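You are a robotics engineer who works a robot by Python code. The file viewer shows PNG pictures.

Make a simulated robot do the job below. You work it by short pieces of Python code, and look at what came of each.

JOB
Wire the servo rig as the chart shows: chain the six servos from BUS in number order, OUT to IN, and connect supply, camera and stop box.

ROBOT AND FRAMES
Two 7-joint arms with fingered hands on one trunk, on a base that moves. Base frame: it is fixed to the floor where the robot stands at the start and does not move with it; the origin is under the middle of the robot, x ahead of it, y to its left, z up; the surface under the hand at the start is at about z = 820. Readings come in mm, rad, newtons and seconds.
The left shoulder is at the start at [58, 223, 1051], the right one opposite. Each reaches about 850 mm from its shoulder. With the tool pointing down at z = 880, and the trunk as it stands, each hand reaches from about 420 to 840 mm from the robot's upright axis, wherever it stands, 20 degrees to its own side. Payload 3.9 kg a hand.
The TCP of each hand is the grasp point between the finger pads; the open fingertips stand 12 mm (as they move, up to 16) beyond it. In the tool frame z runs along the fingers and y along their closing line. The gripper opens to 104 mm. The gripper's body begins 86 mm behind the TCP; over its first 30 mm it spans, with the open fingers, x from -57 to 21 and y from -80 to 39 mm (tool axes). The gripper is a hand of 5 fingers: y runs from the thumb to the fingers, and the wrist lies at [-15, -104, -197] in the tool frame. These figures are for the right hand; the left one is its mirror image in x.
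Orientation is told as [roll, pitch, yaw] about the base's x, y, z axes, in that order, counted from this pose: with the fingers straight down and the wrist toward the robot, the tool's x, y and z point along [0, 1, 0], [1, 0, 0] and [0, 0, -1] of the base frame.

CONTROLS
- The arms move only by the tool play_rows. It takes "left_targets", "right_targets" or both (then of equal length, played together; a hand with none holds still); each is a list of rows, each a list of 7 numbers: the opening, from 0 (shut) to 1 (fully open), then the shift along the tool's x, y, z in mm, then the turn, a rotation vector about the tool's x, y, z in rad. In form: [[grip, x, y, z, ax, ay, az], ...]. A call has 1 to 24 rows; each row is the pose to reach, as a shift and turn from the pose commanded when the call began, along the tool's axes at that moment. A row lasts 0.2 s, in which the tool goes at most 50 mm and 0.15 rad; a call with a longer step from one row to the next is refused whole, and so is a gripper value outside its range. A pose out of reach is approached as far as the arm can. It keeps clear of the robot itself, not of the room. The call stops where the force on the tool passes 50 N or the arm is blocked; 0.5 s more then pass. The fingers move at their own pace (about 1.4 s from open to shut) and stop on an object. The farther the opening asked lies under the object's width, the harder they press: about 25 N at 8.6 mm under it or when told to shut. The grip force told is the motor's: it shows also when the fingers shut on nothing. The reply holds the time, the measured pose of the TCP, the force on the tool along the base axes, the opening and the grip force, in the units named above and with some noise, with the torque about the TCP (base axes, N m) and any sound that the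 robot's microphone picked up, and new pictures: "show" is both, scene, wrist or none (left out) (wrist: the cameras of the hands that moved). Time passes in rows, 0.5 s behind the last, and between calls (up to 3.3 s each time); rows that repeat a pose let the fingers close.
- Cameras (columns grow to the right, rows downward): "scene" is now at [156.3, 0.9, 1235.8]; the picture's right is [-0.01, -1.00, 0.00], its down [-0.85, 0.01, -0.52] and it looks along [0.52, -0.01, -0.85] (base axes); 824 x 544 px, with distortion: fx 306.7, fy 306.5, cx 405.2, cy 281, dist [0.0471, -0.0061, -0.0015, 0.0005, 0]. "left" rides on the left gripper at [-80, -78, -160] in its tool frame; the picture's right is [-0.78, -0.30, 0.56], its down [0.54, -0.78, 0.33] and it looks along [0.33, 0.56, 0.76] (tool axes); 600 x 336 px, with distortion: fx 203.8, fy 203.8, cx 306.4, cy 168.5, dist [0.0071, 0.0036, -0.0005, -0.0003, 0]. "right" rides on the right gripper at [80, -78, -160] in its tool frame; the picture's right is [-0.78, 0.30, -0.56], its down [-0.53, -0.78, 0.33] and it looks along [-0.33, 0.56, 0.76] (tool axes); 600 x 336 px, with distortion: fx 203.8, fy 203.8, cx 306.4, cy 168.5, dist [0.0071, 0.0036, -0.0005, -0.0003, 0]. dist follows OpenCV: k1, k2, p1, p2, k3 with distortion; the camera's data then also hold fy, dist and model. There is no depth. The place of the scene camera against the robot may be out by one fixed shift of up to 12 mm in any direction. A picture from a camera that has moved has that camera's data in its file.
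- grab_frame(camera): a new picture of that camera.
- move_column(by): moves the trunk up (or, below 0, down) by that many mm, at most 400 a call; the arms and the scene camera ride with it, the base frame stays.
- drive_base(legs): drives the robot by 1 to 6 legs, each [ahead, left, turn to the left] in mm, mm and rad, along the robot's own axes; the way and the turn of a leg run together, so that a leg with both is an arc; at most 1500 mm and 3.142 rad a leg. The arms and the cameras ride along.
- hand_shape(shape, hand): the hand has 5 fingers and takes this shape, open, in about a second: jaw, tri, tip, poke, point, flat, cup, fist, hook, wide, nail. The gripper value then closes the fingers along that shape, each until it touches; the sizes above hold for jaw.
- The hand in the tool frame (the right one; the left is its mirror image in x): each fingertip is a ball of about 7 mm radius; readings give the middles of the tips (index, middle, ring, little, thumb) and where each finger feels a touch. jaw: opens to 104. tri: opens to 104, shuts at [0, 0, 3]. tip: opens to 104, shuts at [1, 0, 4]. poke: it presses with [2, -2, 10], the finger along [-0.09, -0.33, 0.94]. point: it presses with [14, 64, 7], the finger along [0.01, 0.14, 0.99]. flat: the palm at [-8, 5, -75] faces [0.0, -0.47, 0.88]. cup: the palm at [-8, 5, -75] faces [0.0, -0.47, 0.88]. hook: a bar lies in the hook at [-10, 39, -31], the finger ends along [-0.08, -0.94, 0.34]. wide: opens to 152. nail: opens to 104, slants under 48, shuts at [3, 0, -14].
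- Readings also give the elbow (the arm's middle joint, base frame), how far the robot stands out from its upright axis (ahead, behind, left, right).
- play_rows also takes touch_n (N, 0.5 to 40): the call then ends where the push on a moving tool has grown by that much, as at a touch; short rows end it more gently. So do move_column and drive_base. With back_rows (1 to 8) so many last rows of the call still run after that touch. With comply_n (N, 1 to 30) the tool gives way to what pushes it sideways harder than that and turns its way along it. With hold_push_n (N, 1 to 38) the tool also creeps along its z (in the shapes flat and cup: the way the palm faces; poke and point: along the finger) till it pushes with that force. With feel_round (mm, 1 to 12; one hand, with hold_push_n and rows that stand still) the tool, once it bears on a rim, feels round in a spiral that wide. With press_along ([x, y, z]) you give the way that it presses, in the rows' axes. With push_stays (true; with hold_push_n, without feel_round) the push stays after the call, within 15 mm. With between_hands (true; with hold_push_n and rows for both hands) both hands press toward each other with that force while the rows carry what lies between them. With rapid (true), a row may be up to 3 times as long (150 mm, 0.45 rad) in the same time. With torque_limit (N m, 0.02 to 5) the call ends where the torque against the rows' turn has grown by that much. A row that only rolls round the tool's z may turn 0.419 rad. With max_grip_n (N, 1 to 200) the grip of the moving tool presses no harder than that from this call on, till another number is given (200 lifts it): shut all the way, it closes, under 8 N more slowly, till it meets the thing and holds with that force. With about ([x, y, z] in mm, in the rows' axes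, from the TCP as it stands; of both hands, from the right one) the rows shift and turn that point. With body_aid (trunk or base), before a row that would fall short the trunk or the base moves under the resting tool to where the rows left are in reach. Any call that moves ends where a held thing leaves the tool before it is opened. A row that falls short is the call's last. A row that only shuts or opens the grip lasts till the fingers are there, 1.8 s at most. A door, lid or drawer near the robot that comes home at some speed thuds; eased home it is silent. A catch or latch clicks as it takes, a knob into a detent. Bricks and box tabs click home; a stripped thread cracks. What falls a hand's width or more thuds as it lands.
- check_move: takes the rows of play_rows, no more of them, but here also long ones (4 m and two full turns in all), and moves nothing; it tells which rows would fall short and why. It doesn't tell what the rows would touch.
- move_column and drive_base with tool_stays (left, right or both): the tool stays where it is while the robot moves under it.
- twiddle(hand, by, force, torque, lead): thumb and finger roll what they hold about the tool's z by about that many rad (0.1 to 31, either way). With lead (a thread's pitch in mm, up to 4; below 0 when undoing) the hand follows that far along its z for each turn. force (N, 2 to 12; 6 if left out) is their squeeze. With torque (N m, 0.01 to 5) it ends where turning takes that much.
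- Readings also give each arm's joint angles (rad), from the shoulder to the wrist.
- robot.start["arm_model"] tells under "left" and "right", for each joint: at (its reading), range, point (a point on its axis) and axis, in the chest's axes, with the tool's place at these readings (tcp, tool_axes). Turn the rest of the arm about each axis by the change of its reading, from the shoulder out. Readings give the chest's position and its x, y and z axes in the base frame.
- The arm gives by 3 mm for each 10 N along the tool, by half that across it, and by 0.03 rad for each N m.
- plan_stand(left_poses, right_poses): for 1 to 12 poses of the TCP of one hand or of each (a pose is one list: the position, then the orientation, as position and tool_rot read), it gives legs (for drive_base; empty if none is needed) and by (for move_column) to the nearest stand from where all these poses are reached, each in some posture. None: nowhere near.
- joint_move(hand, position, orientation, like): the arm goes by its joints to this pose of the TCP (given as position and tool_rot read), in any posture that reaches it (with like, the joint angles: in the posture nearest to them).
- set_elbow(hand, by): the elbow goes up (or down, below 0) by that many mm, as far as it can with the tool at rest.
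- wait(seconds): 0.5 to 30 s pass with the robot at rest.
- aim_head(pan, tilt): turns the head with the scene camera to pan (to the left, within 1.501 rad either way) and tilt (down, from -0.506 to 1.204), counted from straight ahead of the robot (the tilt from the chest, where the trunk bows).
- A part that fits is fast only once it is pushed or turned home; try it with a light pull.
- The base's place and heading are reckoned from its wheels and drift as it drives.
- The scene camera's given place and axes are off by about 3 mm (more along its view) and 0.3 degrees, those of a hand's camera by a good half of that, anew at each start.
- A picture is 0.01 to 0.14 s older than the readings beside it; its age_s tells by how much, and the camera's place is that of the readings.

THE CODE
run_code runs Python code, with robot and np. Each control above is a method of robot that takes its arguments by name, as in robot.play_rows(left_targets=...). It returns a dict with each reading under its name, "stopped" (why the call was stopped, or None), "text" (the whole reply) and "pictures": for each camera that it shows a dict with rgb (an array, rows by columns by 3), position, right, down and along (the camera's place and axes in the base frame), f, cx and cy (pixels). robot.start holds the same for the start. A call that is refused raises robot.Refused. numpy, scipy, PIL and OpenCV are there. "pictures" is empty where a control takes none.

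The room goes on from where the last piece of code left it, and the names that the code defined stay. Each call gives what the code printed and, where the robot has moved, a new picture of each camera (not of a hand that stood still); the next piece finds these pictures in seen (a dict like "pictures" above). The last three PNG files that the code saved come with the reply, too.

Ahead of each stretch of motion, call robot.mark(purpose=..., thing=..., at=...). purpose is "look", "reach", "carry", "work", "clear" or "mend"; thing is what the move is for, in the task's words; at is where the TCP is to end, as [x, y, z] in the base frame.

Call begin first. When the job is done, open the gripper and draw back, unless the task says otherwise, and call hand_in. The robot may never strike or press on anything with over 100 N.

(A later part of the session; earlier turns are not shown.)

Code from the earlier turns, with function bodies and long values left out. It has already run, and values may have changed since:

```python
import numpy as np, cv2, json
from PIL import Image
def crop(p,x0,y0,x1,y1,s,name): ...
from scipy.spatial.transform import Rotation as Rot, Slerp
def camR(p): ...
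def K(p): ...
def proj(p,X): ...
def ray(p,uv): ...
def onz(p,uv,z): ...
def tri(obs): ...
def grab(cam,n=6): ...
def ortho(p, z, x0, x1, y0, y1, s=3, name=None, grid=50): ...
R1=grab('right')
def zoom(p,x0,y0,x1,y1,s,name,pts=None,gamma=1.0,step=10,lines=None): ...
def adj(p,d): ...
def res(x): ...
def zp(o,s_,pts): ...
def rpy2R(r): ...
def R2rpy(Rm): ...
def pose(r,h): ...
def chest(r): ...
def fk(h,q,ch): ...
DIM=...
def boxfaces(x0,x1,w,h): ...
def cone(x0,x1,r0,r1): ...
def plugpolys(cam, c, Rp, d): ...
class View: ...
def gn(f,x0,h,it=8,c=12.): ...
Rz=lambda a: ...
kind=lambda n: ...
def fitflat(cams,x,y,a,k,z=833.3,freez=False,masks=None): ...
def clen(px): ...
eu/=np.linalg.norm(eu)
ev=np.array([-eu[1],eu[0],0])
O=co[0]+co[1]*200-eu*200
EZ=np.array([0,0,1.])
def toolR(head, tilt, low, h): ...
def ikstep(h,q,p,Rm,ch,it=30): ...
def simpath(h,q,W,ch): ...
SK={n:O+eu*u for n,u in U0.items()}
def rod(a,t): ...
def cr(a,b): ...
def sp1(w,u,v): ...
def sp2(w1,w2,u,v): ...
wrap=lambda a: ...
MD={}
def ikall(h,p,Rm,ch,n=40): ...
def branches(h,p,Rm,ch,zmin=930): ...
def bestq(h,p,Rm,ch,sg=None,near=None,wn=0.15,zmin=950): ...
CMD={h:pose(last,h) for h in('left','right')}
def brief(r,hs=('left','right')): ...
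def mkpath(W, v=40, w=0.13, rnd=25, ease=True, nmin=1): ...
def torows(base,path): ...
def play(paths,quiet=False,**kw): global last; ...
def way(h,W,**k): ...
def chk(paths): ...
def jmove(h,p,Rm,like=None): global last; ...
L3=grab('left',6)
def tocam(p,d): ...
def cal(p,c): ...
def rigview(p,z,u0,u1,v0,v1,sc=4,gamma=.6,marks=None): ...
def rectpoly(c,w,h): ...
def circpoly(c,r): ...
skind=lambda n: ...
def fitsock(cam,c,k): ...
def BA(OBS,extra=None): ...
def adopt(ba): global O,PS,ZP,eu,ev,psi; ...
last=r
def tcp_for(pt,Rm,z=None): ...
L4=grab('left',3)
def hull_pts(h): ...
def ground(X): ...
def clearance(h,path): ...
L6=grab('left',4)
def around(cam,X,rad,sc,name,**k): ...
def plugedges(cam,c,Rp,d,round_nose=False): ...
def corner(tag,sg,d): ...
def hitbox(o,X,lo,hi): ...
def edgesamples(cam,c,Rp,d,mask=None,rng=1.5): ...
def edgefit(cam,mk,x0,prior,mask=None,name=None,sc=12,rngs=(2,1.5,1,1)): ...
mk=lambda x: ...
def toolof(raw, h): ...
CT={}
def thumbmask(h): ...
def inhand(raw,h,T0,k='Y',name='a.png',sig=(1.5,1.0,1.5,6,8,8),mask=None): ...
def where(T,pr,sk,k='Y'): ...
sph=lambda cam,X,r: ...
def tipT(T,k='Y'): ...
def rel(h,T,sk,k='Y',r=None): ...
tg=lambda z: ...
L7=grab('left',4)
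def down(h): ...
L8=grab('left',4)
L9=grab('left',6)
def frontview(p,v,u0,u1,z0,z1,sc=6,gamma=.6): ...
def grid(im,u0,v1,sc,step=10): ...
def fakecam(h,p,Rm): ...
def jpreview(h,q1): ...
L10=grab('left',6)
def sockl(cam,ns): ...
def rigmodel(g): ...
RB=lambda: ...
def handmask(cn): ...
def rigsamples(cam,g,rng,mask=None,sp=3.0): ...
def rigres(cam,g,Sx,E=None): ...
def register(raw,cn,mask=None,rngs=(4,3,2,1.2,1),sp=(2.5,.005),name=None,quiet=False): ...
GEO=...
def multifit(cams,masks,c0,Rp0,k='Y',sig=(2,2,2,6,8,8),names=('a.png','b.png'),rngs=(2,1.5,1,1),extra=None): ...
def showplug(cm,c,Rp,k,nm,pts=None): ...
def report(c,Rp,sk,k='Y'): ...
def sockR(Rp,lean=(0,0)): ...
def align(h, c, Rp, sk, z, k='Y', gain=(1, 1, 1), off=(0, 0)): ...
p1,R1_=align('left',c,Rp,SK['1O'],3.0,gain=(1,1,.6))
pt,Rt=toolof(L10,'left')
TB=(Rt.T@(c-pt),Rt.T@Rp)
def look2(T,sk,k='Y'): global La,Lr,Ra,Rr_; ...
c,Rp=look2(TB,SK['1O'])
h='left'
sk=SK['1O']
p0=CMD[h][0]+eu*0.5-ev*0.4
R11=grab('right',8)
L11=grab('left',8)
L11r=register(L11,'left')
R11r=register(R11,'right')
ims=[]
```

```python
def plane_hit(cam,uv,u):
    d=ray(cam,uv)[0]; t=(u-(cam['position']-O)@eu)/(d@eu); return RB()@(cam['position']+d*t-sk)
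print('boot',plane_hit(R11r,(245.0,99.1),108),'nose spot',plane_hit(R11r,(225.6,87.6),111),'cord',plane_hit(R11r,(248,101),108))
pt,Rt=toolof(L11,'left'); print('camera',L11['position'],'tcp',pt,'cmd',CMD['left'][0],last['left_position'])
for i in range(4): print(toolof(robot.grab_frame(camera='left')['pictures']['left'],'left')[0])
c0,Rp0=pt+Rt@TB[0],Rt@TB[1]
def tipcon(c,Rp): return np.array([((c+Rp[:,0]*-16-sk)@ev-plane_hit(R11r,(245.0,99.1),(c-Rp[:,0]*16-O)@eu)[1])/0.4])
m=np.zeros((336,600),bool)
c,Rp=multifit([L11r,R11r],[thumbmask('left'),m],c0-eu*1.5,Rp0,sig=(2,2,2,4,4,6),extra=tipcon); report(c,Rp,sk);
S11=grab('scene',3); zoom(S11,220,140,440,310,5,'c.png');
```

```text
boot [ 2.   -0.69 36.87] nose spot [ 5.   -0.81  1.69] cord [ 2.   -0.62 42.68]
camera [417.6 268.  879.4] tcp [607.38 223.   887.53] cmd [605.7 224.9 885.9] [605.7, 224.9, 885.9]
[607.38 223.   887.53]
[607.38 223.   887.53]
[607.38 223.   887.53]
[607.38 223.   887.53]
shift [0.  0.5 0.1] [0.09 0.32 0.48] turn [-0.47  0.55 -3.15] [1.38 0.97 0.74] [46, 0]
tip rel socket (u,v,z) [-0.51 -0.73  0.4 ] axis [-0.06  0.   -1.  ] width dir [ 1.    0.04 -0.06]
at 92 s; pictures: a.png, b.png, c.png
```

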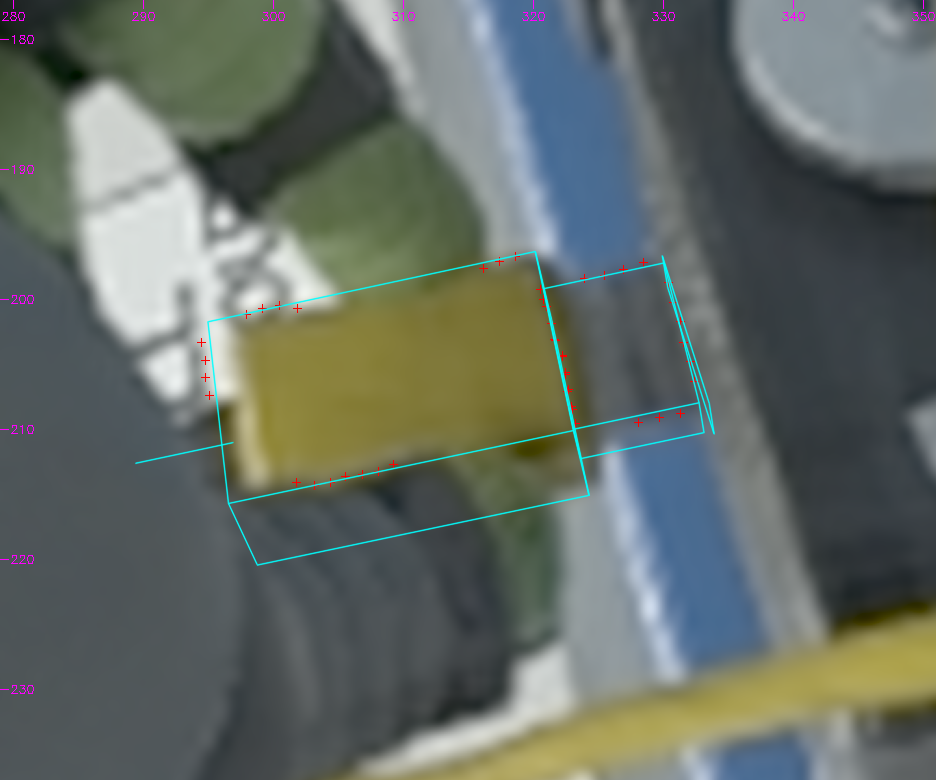

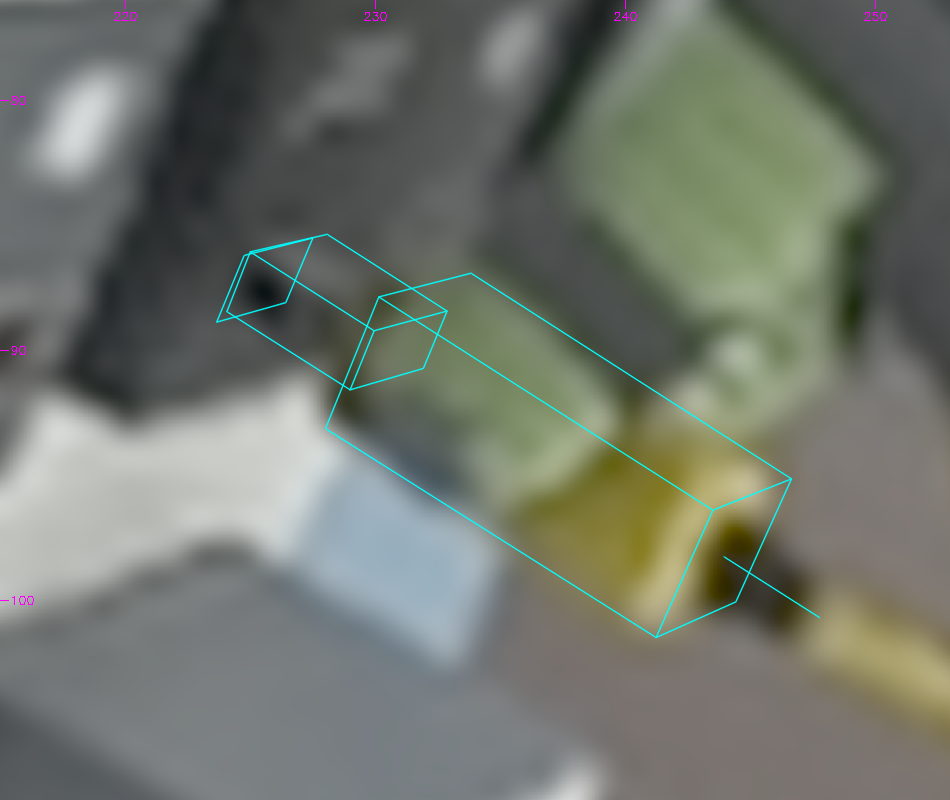

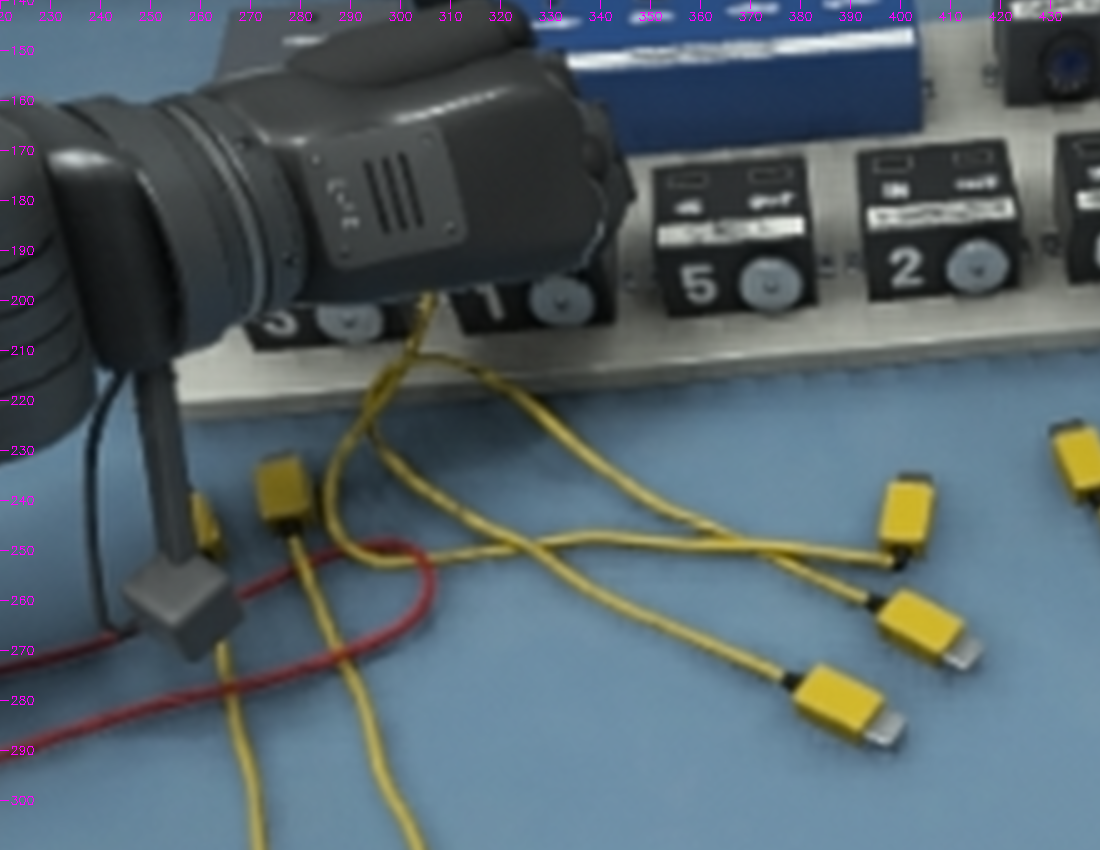

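```python
for nm,raw in(('L6',L6),('L7',L7),('L8',L8),('L9',L9),('L10',L10),('Lr',Lr),('L11',L11)): print(nm,toolof(raw,'left')[0])
print('p1',p1,'p0',p0)
c_=robot.check_move(left_targets=[[0,0,0,0,0,0,0]]); print(c_['text'])
r=robot.wait(seconds=0.5); brief(r,('left',)); print(r['chest position'],last['chest position']); last=r
print(toolof(robot.grab_frame(camera='left')['pictures']['left'],'left')[0])
pp,RR=pose(r,'left'); print((pp+np.array(r['left_fingertips'])@RR.T))
```

```text
L6 [611.73 225.5  905.97]
L7 [609.55 224.94 888.98]
L8 [606.27 220.96 881.48]
L9 [609.45 221.18 893.52]
L10 [609.45 220.87 893.52]
Lr [608.35 225.88 889.91]
L11 [607.38 223.   887.53]
p1 [607.19 226.8  891.56] p0 [606.92 226.22 891.56]
every row is in reach
left fingertips at the last pose, as now bent (base frame): [[612.0, 213.0, 885.0], [558.0, 221.0, 919.0], [558.0, 225.0, 937.0], [559.0, 227.0, 950.0], [609.0, 238.0, 887.0]]
t 94.4 stopped None
  left [606.  224.4 886.6] dcmd [ 0.3 -0.5  0.7] drot [0.03 0.18 0.04] F [-0.5, 0.0, 1.0] T [-0.01, 0.01, 0.01] w 6.6 gf 10.7 q [ 1.9   1.14 -1.99  2.    0.08 -0.29  0.31] 
    tips [-1.5, 13.1, 4.3] [2.9, -12.2, 2.8]
   left_mean force [-0.72, 0.38, 1.12]
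   left_touch [[-0.1, 8.7, 4.0], None, None, None, [2.9, -7.1, 3.4]]
   right_mean force [0.19, -0.32, -0.07]
[23.3, 0.1, 1052.6] [23.4, -0.2, 1052.6]
[607.38 223.   887.53]
[[611.39 211.79 884.53]
 [556.56 220.51 919.96]
 [557.79 224.79 937.7 ]
 [557.57 227.48 950.79]
 [607.67 237.14 886.85]]
at 95 s; pictures: scene
```

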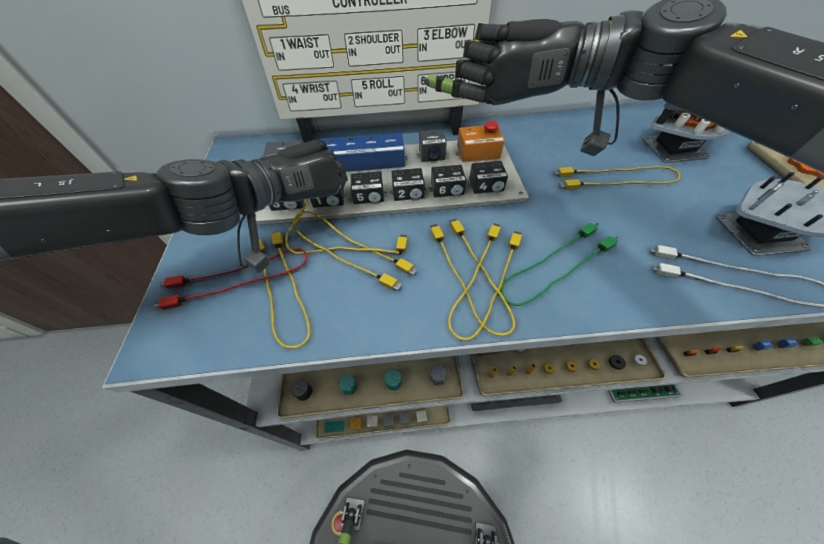

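```python
def rp(h,n=1):
    return pose(last,h)
pr,Rr=np.array([605.9,224.6,886.4]),pose(last,'left')[1]
c=c-EZ*0.8
TC=(Rr.T@(c-pr),Rr.T@Rp); print(rel(h,TC,sk))
tip=pr+Rr@tipT(TC)
D=Rot.from_rotvec(-ev*np.radians(7.5)).as_matrix(); print(RB()@(D@Rp[:,0]))
R2_=D@CMD[h][1]; want=sk+eu*0.3+EZ*1.8
p2=want-R2_@tipT(TC)-(pr-CMD[h][0])
print('camera z',(p2+R2_@CT['left'][0])[2])
r=play({h:way(h,[(CMD[h][0]+EZ*2,),(p2,R2_)],v=2,w=0.04,rnd=1)+[(p2,R2_,0.)]}); print(rel(h,TC,sk))
def look3(T,sk,k='Y'):
    global La,Ra,Lr,Rr_
    Lr=grab('left',6);Rr_=grab('right',8); La=register(Lr,'left',quiet=True);Ra=register(Rr_,'right',quiet=True)
    pt,Rt=pose(last,'left'); c0,Rp0=pt+Rt@T[0],Rt@T[1]; report(c0,Rp0,sk,k)
    showplug(La,c0,Rp0,k,'a.png'); showplug(Ra,c0,Rp0,k,'b.png')
look3(TC,sk)
```

```text
[-0.3  -0.68 -0.2 ]
[ 0.07  0.   -1.  ]
camera z 867.9270422233557
t 98.7 stopped None
  left [606.6 227.3 888.2] dcmd [0.7  0.41 0.51] drot [0.01 0.12 0.24] F [0.3, 0.4, 0.6] T [0.0, -0.01, -0.02] w 6.6 gf 11.3 q [ 1.64  1.19 -1.72  1.99 -0.12 -0.24  0.48] 
    tips [-0.7, 13.0, 5.3] [2.2, -11.9, 2.6]
   left_touch [[0.2, 8.6, 4.1], None, None, None, [1.5, -6.7, 3.4]]
   left joints allow a turn about the tool's z of [0.524, -4.189]
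[-0.31  0.64  1.79]
tip rel socket (u,v,z) [-0.31  0.64  1.79] axis [ 0.07  0.   -1.  ] width dir [1.   0.05 0.07]
at 102 s; pictures: scene, left, a.png, b.png
```

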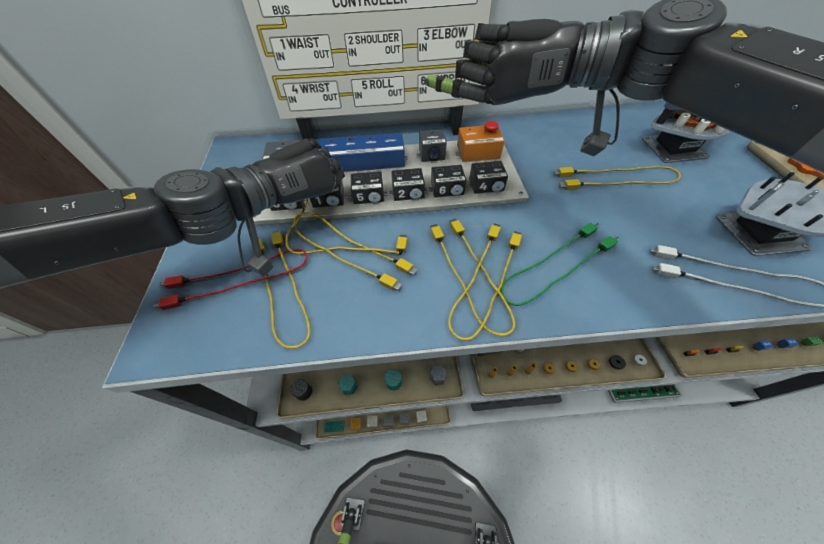

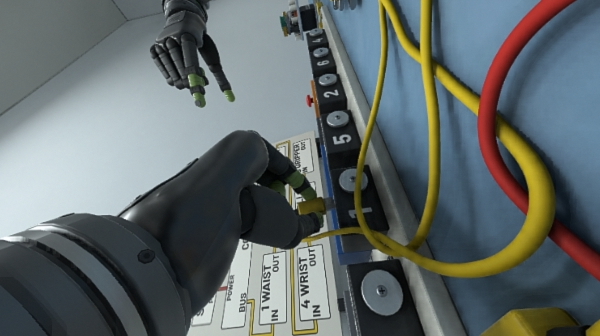

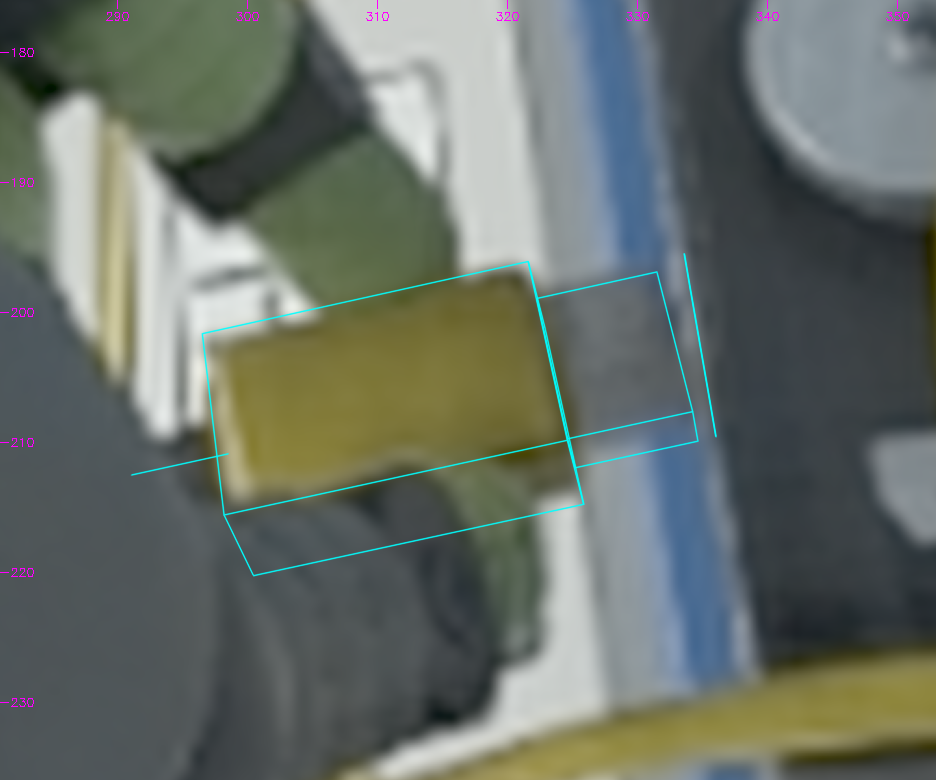

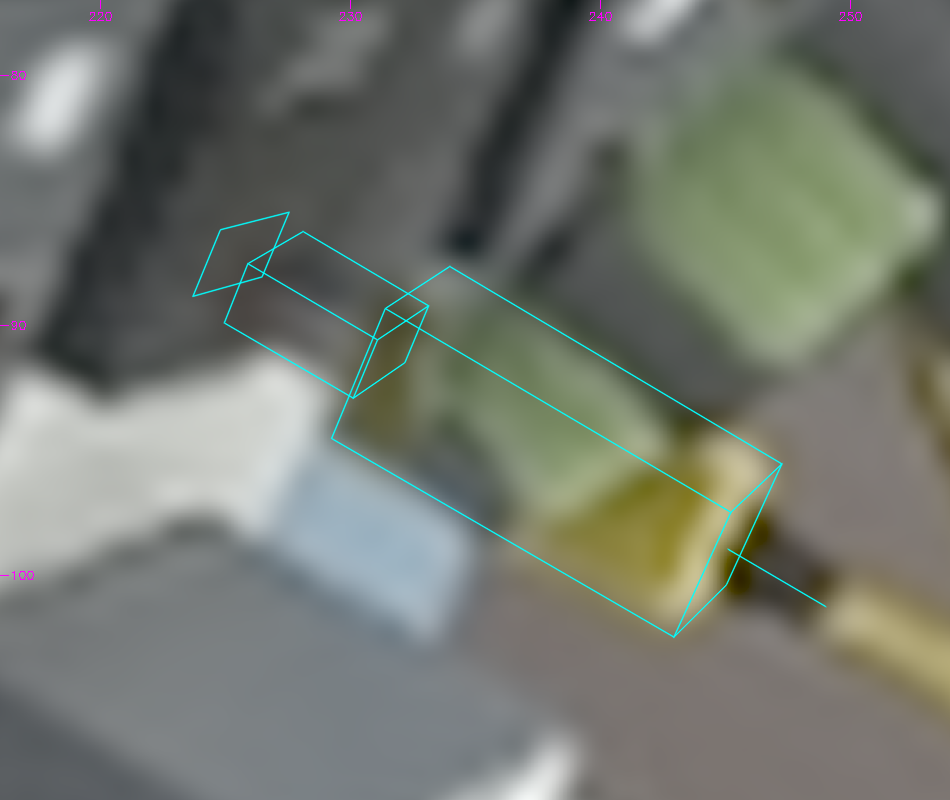

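```python
p0=CMD[h][0]+eu*0.3-ev*0.3
r=play({h:way(h,[(p0-EZ*0.8,),(p0-EZ*13,)],v=0.9,ease=False,rnd=0)},touch_n=4); print(rel(h,TC,sk))
look3(TC,sk)
```

```text
t 106.1 stopped stopped in row 8 (left hand): the force on the tool changed by as much as was asked; the commanded pose now lies on the row's line, as far along as the tool got
  left [606.2 226.7 885.3] dcmd [0. 0. 0.] drot [0. 0. 0.] F [-0.2, -1.8, 1.4] T [-0.03, -0.02, -0.03] w 6.1 gf 24.8 q [ 1.62  1.19 -1.7   1.99 -0.13 -0.24  0.49] 
    tips [-1.0, 13.5, 3.9] [4.1, -10.4, 3.5]
   left_touch [[-0.8, 8.9, 3.6], None, None, None, [4.3, -6.3, 2.6]]
   left joints allow a turn about the tool's z of [0.524, -4.014]
   stopped in row 8 (left hand) the force on the tool changed by as much as was asked; the commanded pose now lies on the row's line, as far along as the tool got
[ 0.21  0.14 -1.09]
tip rel socket (u,v,z) [ 0.21  0.14 -1.09] axis [ 0.08  0.01 -1.  ] width dir [1.   0.05 0.08]
at 109 s; pictures: scene, left, a.png, b.png
```

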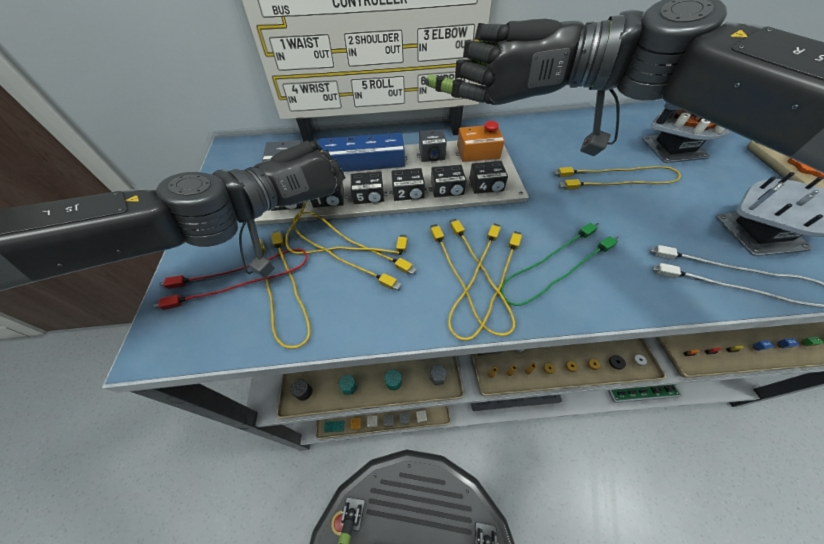

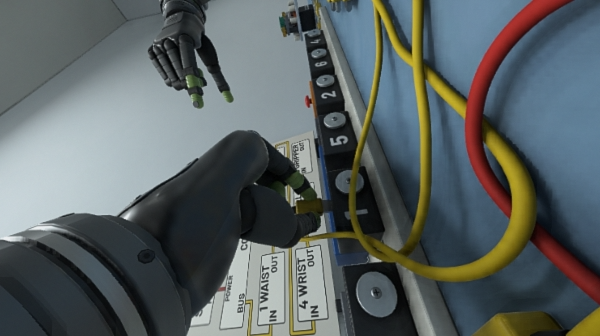

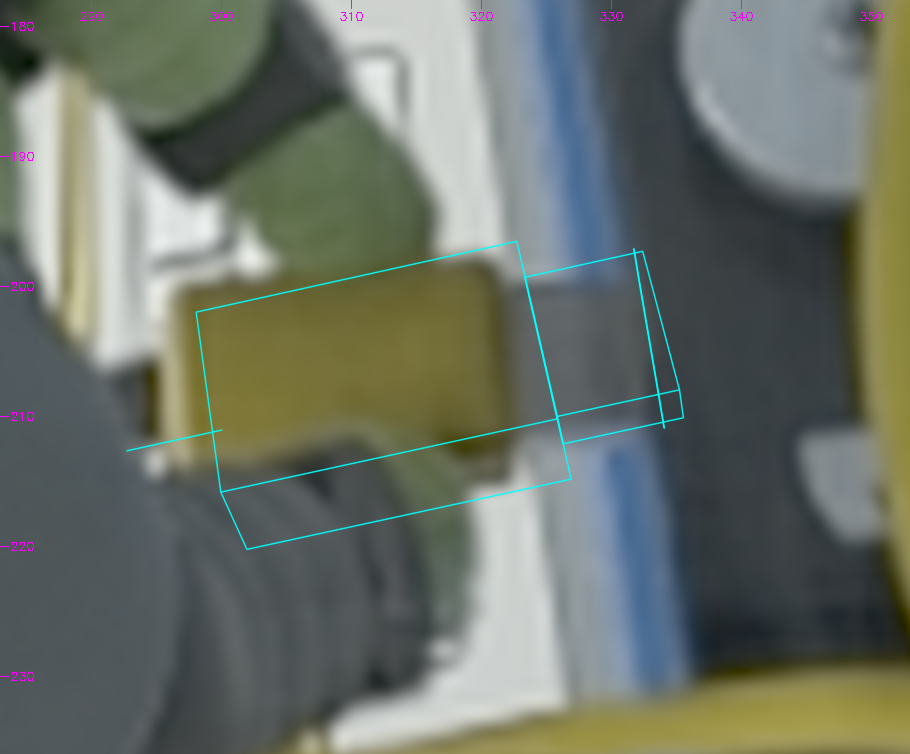

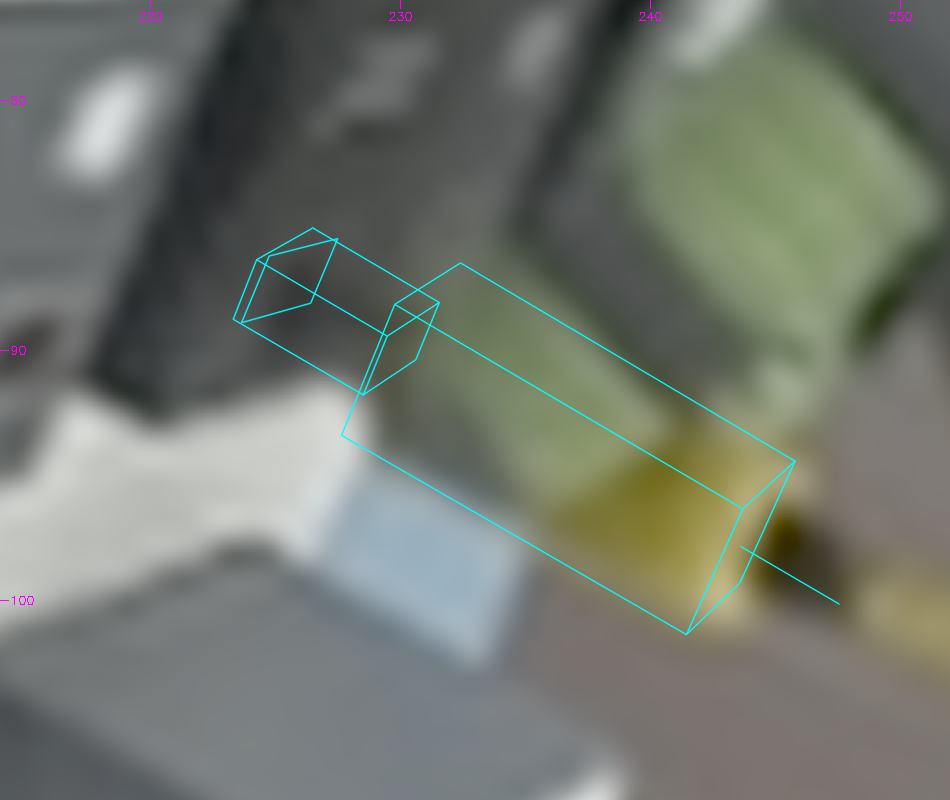

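```python
Rb=grab('right',16); Rbr=register(Rb,'right',quiet=True)
Image.fromarray(np.vstack([grid(rigview(Rbr,O[2],368,392,-8,8,40,gamma=.45),368,8,40,2)])).save('a.png')
Image.fromarray(np.vstack([grid(rigview(Rbr,O[2],290,346,-8,8,20,gamma=.45),290,8,20,5)])).save('b.png')
im=np.hstack([zoom(L4,320,222,362,262,10,None,gamma=.8),zoom(L4,418,198,460,238,10,None,gamma=.8),zoom(L4,558,228,600,268,10,None,gamma=.8)])
S12=grab('scene',12)
im2=np.hstack([zoom(S12,376,268,418,308,10,None,gamma=.8),zoom(R1,160,195,202,235,10,None,gamma=.8),zoom(L3,530,235,572,275,10,None,gamma=.8)])
Image.fromarray(np.vstack([im,im2])).save('c.png')
```

```text
at 119 s; pictures: a.png, b.png, c.png
```

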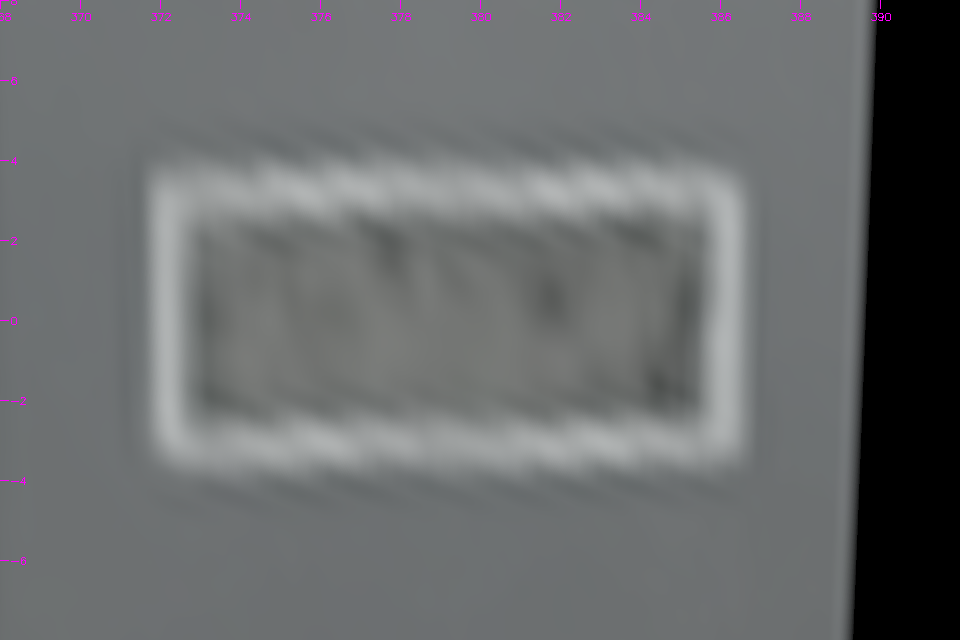

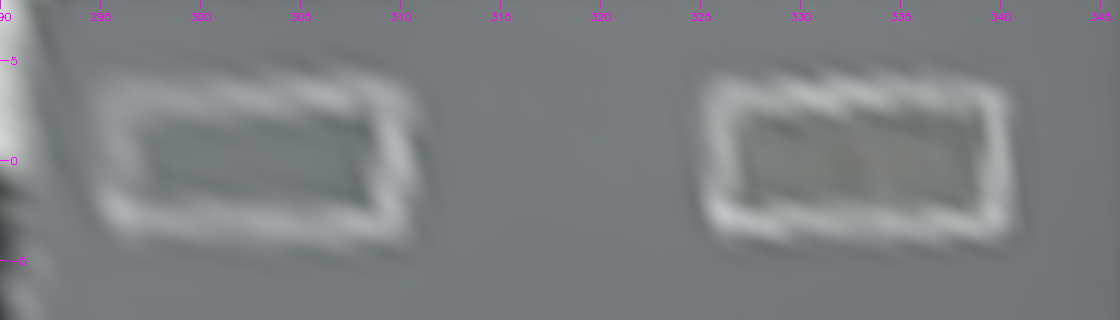

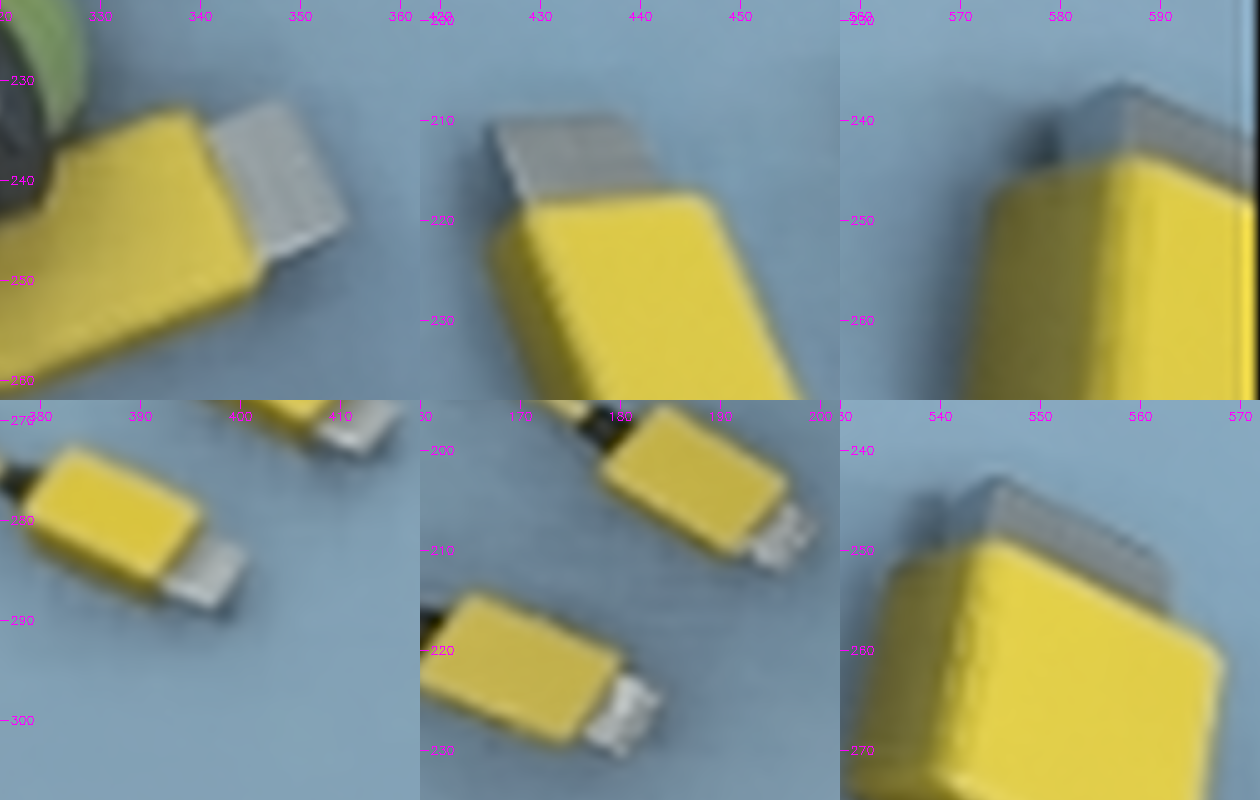

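```python
p0=CMD[h][0]
r=play({h:way(h,[(p0+eu*1.2-EZ*0.3,)],v=0.4,ease=False,rnd=0)+[(p0+eu*1.2-EZ*0.3,CMD[h][1],0.)]*2},max_grip_n=10); print(rel(h,TC,sk))
look3(TC,sk)
```

```text
t 122.3 stopped None
  left [607.2 226.4 885.7] dcmd [0.71 0.86 0.7 ] drot [ 0.01 -0.06  0.18] F [-0.3, 0.7, 1.1] T [-0.03, 0.0, 0.03] w 3.6 gf 4.9 q [ 1.62  1.19 -1.71  1.99 -0.13 -0.24  0.49] 
    tips [-0.8, 12.9, 4.4] [4.5, -12.2, 2.3]
   left_mean force [0.2, 0.52, 0.71]
   left_touch [[-0.1, 9.2, 5.0], None, None, None, [2.7, -5.7, 4.1]]
   right_mean force [0.34, -0.16, -0.28]
   left joints allow a turn about the tool's z of [0.524, -4.014]
[ 0.72  1.07 -0.68]
tip rel socket (u,v,z) [ 0.72  1.07 -0.68] axis [ 0.08  0.01 -1.  ] width dir [1.   0.05 0.08]
at 126 s; pictures: scene, a.png, b.png
```

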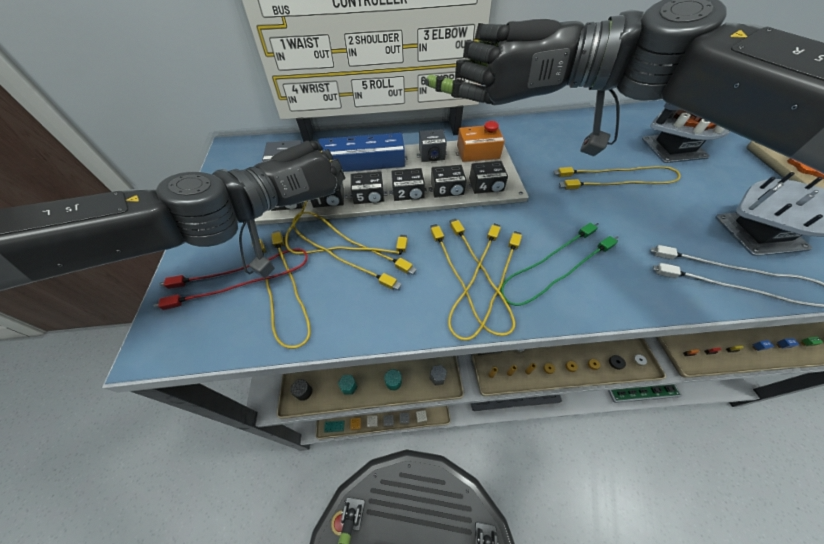

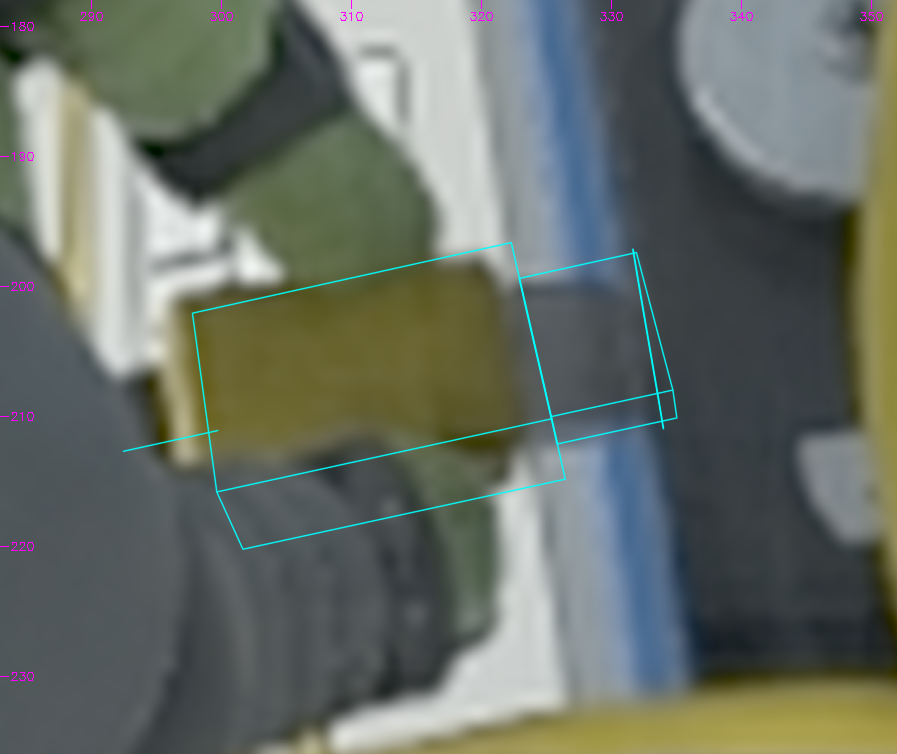

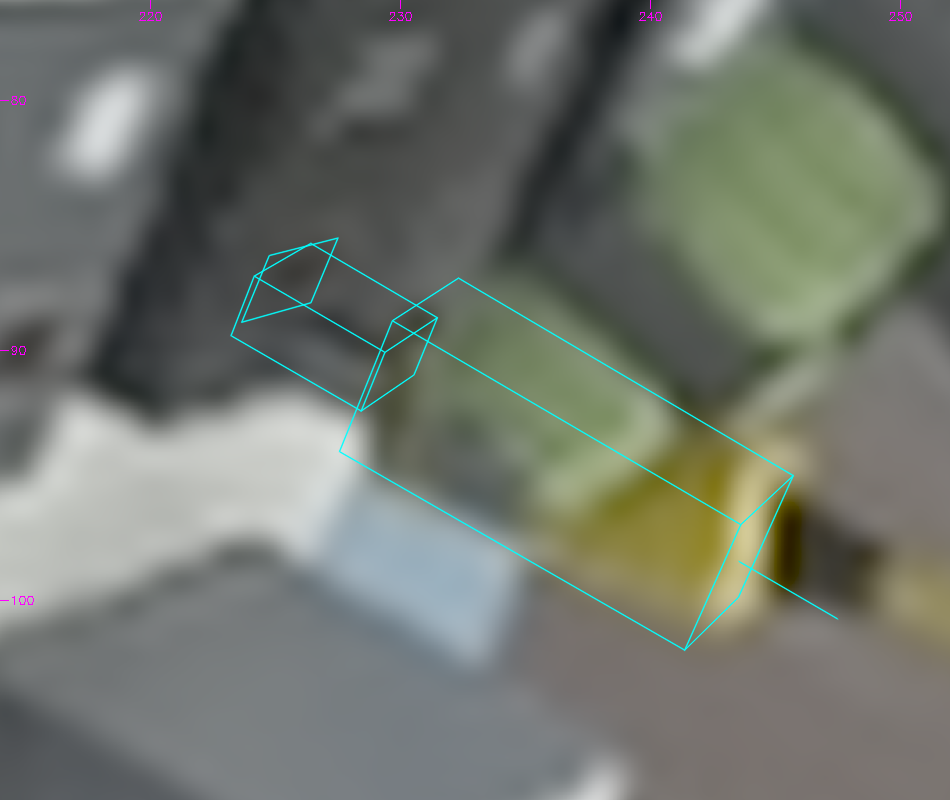

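```python
ch=chest(last); qr=np.array(last['right_joint angles'])
for uc,vc,zc in[(330,-55,70),(300,-55,70)]:
  for head in(55,70,85):
    for tilt in(95,105):
        Rm=toolR(head,tilt,'index','right'); Cc=O+eu*uc+ev*vc+EZ*zc; p=Cc-Rm@CT['right'][0]; cam=fakecam('right',p,Rm)
        uv=proj(cam,[SK['1O']+EZ*z for z in(0,35)]); sv=np.linalg.norm(proj(cam,SK['1O']+ev)-uv[0])
        b=bestq('right',p,Rm,ch,1,qr); 
        print((uc,vc,zc),head,tilt,'tcp',(RB()@(p-O)).round(),'wrist',(RB()@(p+Rm@MD['right']['wt']-O)).round(),uv.round().astype(int).tolist(),round(sv,2),None if b is None else (b[0].round(1),round(b[1],2)))
Hh,rr=hull_pts('left'); pl,Rl=pose(last,'left'); print((pl+Hh@Rl.T-O)@RB().T)
```

```text
(330, -55, 70) 55 95 tcp [170.   9. 165.] wrist [379. -71. 163.] [[163, 69], [200, 97]] 1.09 (array([ 1.7,  0.2, -1.5,  1. , -0.1,  0.8, -0.1]), np.float64(0.58))
(330, -55, 70) 55 105 tcp [183.  -5. 191.] wrist [389. -83. 154.] [[123, 25], [167, 65]] 1.26 (array([ 1.6,  0.2, -1.3,  1.1, -0. ,  0.8, -0.2]), np.float64(0.62))
(330, -55, 70) 70 95 tcp [159. -34. 165.] wrist [382. -58. 163.] [[116, 122], [158, 147]] 1.21 (array([ 1.7,  0.1, -1.5,  0.9,  0. ,  1.1, -0.1]), np.float64(0.54))
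(330, -55, 70) 70 105 tcp [175. -45. 191.] wrist [394. -67. 154.] [[56, 78], [112, 115]] 1.49 (array([ 1.6,  0.2, -1.5,  1. ,  0.1,  1.1, -0.2]), np.float64(0.59))
(330, -55, 70) 85 95 tcp [160. -79. 165.] wrist [381. -45. 163.] [[49, 182], [104, 206]] 1.69 (array([ 1.7,  0.1, -1.5,  0.8,  0. ,  1.4, -0.1]), np.float64(0.47))
(330, -55, 70) 85 105 tcp [177. -85. 191.] wrist [395. -50. 154.] [[-47, 141], [37, 176]] 2.4 (array([ 1.7,  0.1, -1.5,  0.8,  0.1,  1.5, -0.2]), np.float64(0.52))
(300, -55, 70) 55 95 tcp [140.   9. 165.] wrist [349. -71. 163.] [[145, 68], [189, 100]] 1.27 (array([ 1.7,  0.1, -1.5,  1. , -0.1,  0.8, -0.1]), np.float64(0.52))
(300, -55, 70) 55 105 tcp [153.  -5. 191.] wrist [359. -83. 154.] [[99, 19], [154, 67]] 1.49 (array([ 1.6,  0.2, -1.4,  1.1,  0. ,  0.8, -0.3]), np.float64(0.57))
(300, -55, 70) 70 95 tcp [129. -34. 165.] wrist [352. -58. 163.] [[94, 122], [146, 151]] 1.45 (array([ 1.7,  0.1, -1.5,  0.9,  0. ,  1.1, -0.1]), np.float64(0.48))
(300, -55, 70) 70 105 tcp [145. -45. 191.] wrist [364. -67. 154.] [[25, 73], [96, 118]] 1.84 (array([ 1.6,  0.1, -1.5,  0.9,  0.1,  1.1, -0.2]), np.float64(0.53))
(300, -55, 70) 85 95 tcp [130. -79. 165.] wrist [351. -45. 163.] [[18, 184], [88, 212]] 2.14 (array([ 1.7,  0. , -1.5,  0.7,  0. ,  1.4, -0.1]), np.float64(0.41))
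(300, -55, 70) 85 105 tcp [147. -85. 191.] wrist [365. -50. 154.] [[-100, 138], [12, 181]] 3.31 (array([ 1.7,  0.1, -1.5,  0.8,  0.1,  1.4, -0.2]), np.float64(0.46))
[[  14.96 -179.64   -0.57]
 [ -32.23 -168.59   92.82]
 [  17.45 -121.42   78.46]
 [ 113.48  -10.78   82.94]
 [ 116.93   -8.09   68.59]
 [ 119.48  -16.12   54.94]
 [ 106.55  -50.06  101.52]
 [ 130.39  -57.83   39.51]
 [ 109.49  -92.53   53.09]
 [  54.15  -57.27   35.94]
 [  76.74  -82.3   109.85]
 [  17.24 -155.21   32.99]]
at 126 s; pictures: none, as the robot has not moved
```

```python
Rm=toolR(70,100,'index','right'); p=O+eu*320-ev*55+EZ*72-Rm@CT['right'][0]
pr_=way('right',[(p,Rm,0.3)],v=25,w=0.08); clearance('right',pr_)
pl_=way('left',[(CMD['left'][0]+EZ*5,)],v=2)
robot.mark(purpose="mend", thing="yellow lead plug into servo 1 OUT", at=list(map(float,CMD['left'][0]+EZ*5)))
r=play({'left':pl_},max_grip_n=200)
chk({'right':pr_})
robot.mark(purpose="look", thing="plug nose over servo 1 OUT, from the side", at=list(map(float,p)))
r=play({'right':pr_}); brief(r,('left',))
look3(TC,sk); around(Ra,sk+EZ*15,40,12,'c.png',gamma=.55);
```

```text
min clearance [ 46. 139. 159. 217. 204. 188. 258. 182. 186. 149. 246. 138.]
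t 127.1 stopped None
  left [607.2 225.5 890.1] dcmd [ 0.71 -0.04  0.1 ] drot [-0.01  0.06  0.16] F [-0.2, 0.4, 0.8] T [0.01, 0.0, 0.01] w 2.6 gf 11.8 q [ 1.65  1.19 -1.72  1.99 -0.1  -0.24  0.47] 
    tips [0.3, 12.5, 5.1] [3.0, -12.0, 4.1]
   left_touch [[-0.2, 8.7, 5.8], None, None, None, [2.8, -6.2, 4.2]]
   left joints allow a turn about the tool's z of [0.524, -4.189]
9 rows: every row is in reach
right fingertips at the last pose, as now bent (base frame): [[535.0, 188.0, 1046.0], [576.0, 120.0, 1047.0], [575.0, 109.0, 1061.0], [573.0, 100.0, 1071.0], [646.0, 147.0, 1046.0]]
t 129.7 stopped None
  right [ 587.9  166.9 1045.5] dcmd [-0.52  0.75 -1.15] drot [0.13 0.08 0.2 ] F [-0.5, -0.1, 0.4] T [0.02, -0.02, 0.0] w 33.5 gf 2.2 q [ 1.63  0.14 -1.39  0.92 -0.06  1.11 -0.11] 
    tips [-0.6, 22.6, 4.1] [-0.4, -23.7, 3.2]
   left_touch [[-0.2, 8.9, 5.8], None, None, None, [2.9, -5.1, 4.2]]
   right joints allow a turn about the tool's z of [2.443, -4.887]
t 129.7 stopped None
  left [607.  226.  889.8] dcmd [ 0.51  0.46 -0.2 ] drot [ 0.01 -0.06  0.18] F [-0.5, -0.3, -0.1] T [-0.01, 0.0, 0.0] w 2.6 gf 11.5 q [ 1.65  1.19 -1.73  2.   -0.1  -0.24  0.47] 
    tips [0.3, 12.5, 5.1] [3.0, -12.0, 4.1]
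   left_touch [[-0.2, 8.9, 5.8], None, None, None, [2.9, -5.1, 4.2]]
   right joints allow a turn about the tool's z of [2.443, -4.887]
tip rel socket (u,v,z) [1.06 0.78 3.42] axis [ 0.08  0.01 -1.  ] width dir [1.   0.05 0.08]
at 130 s; pictures: scene, right, left, a.png, b.png, c.png
```

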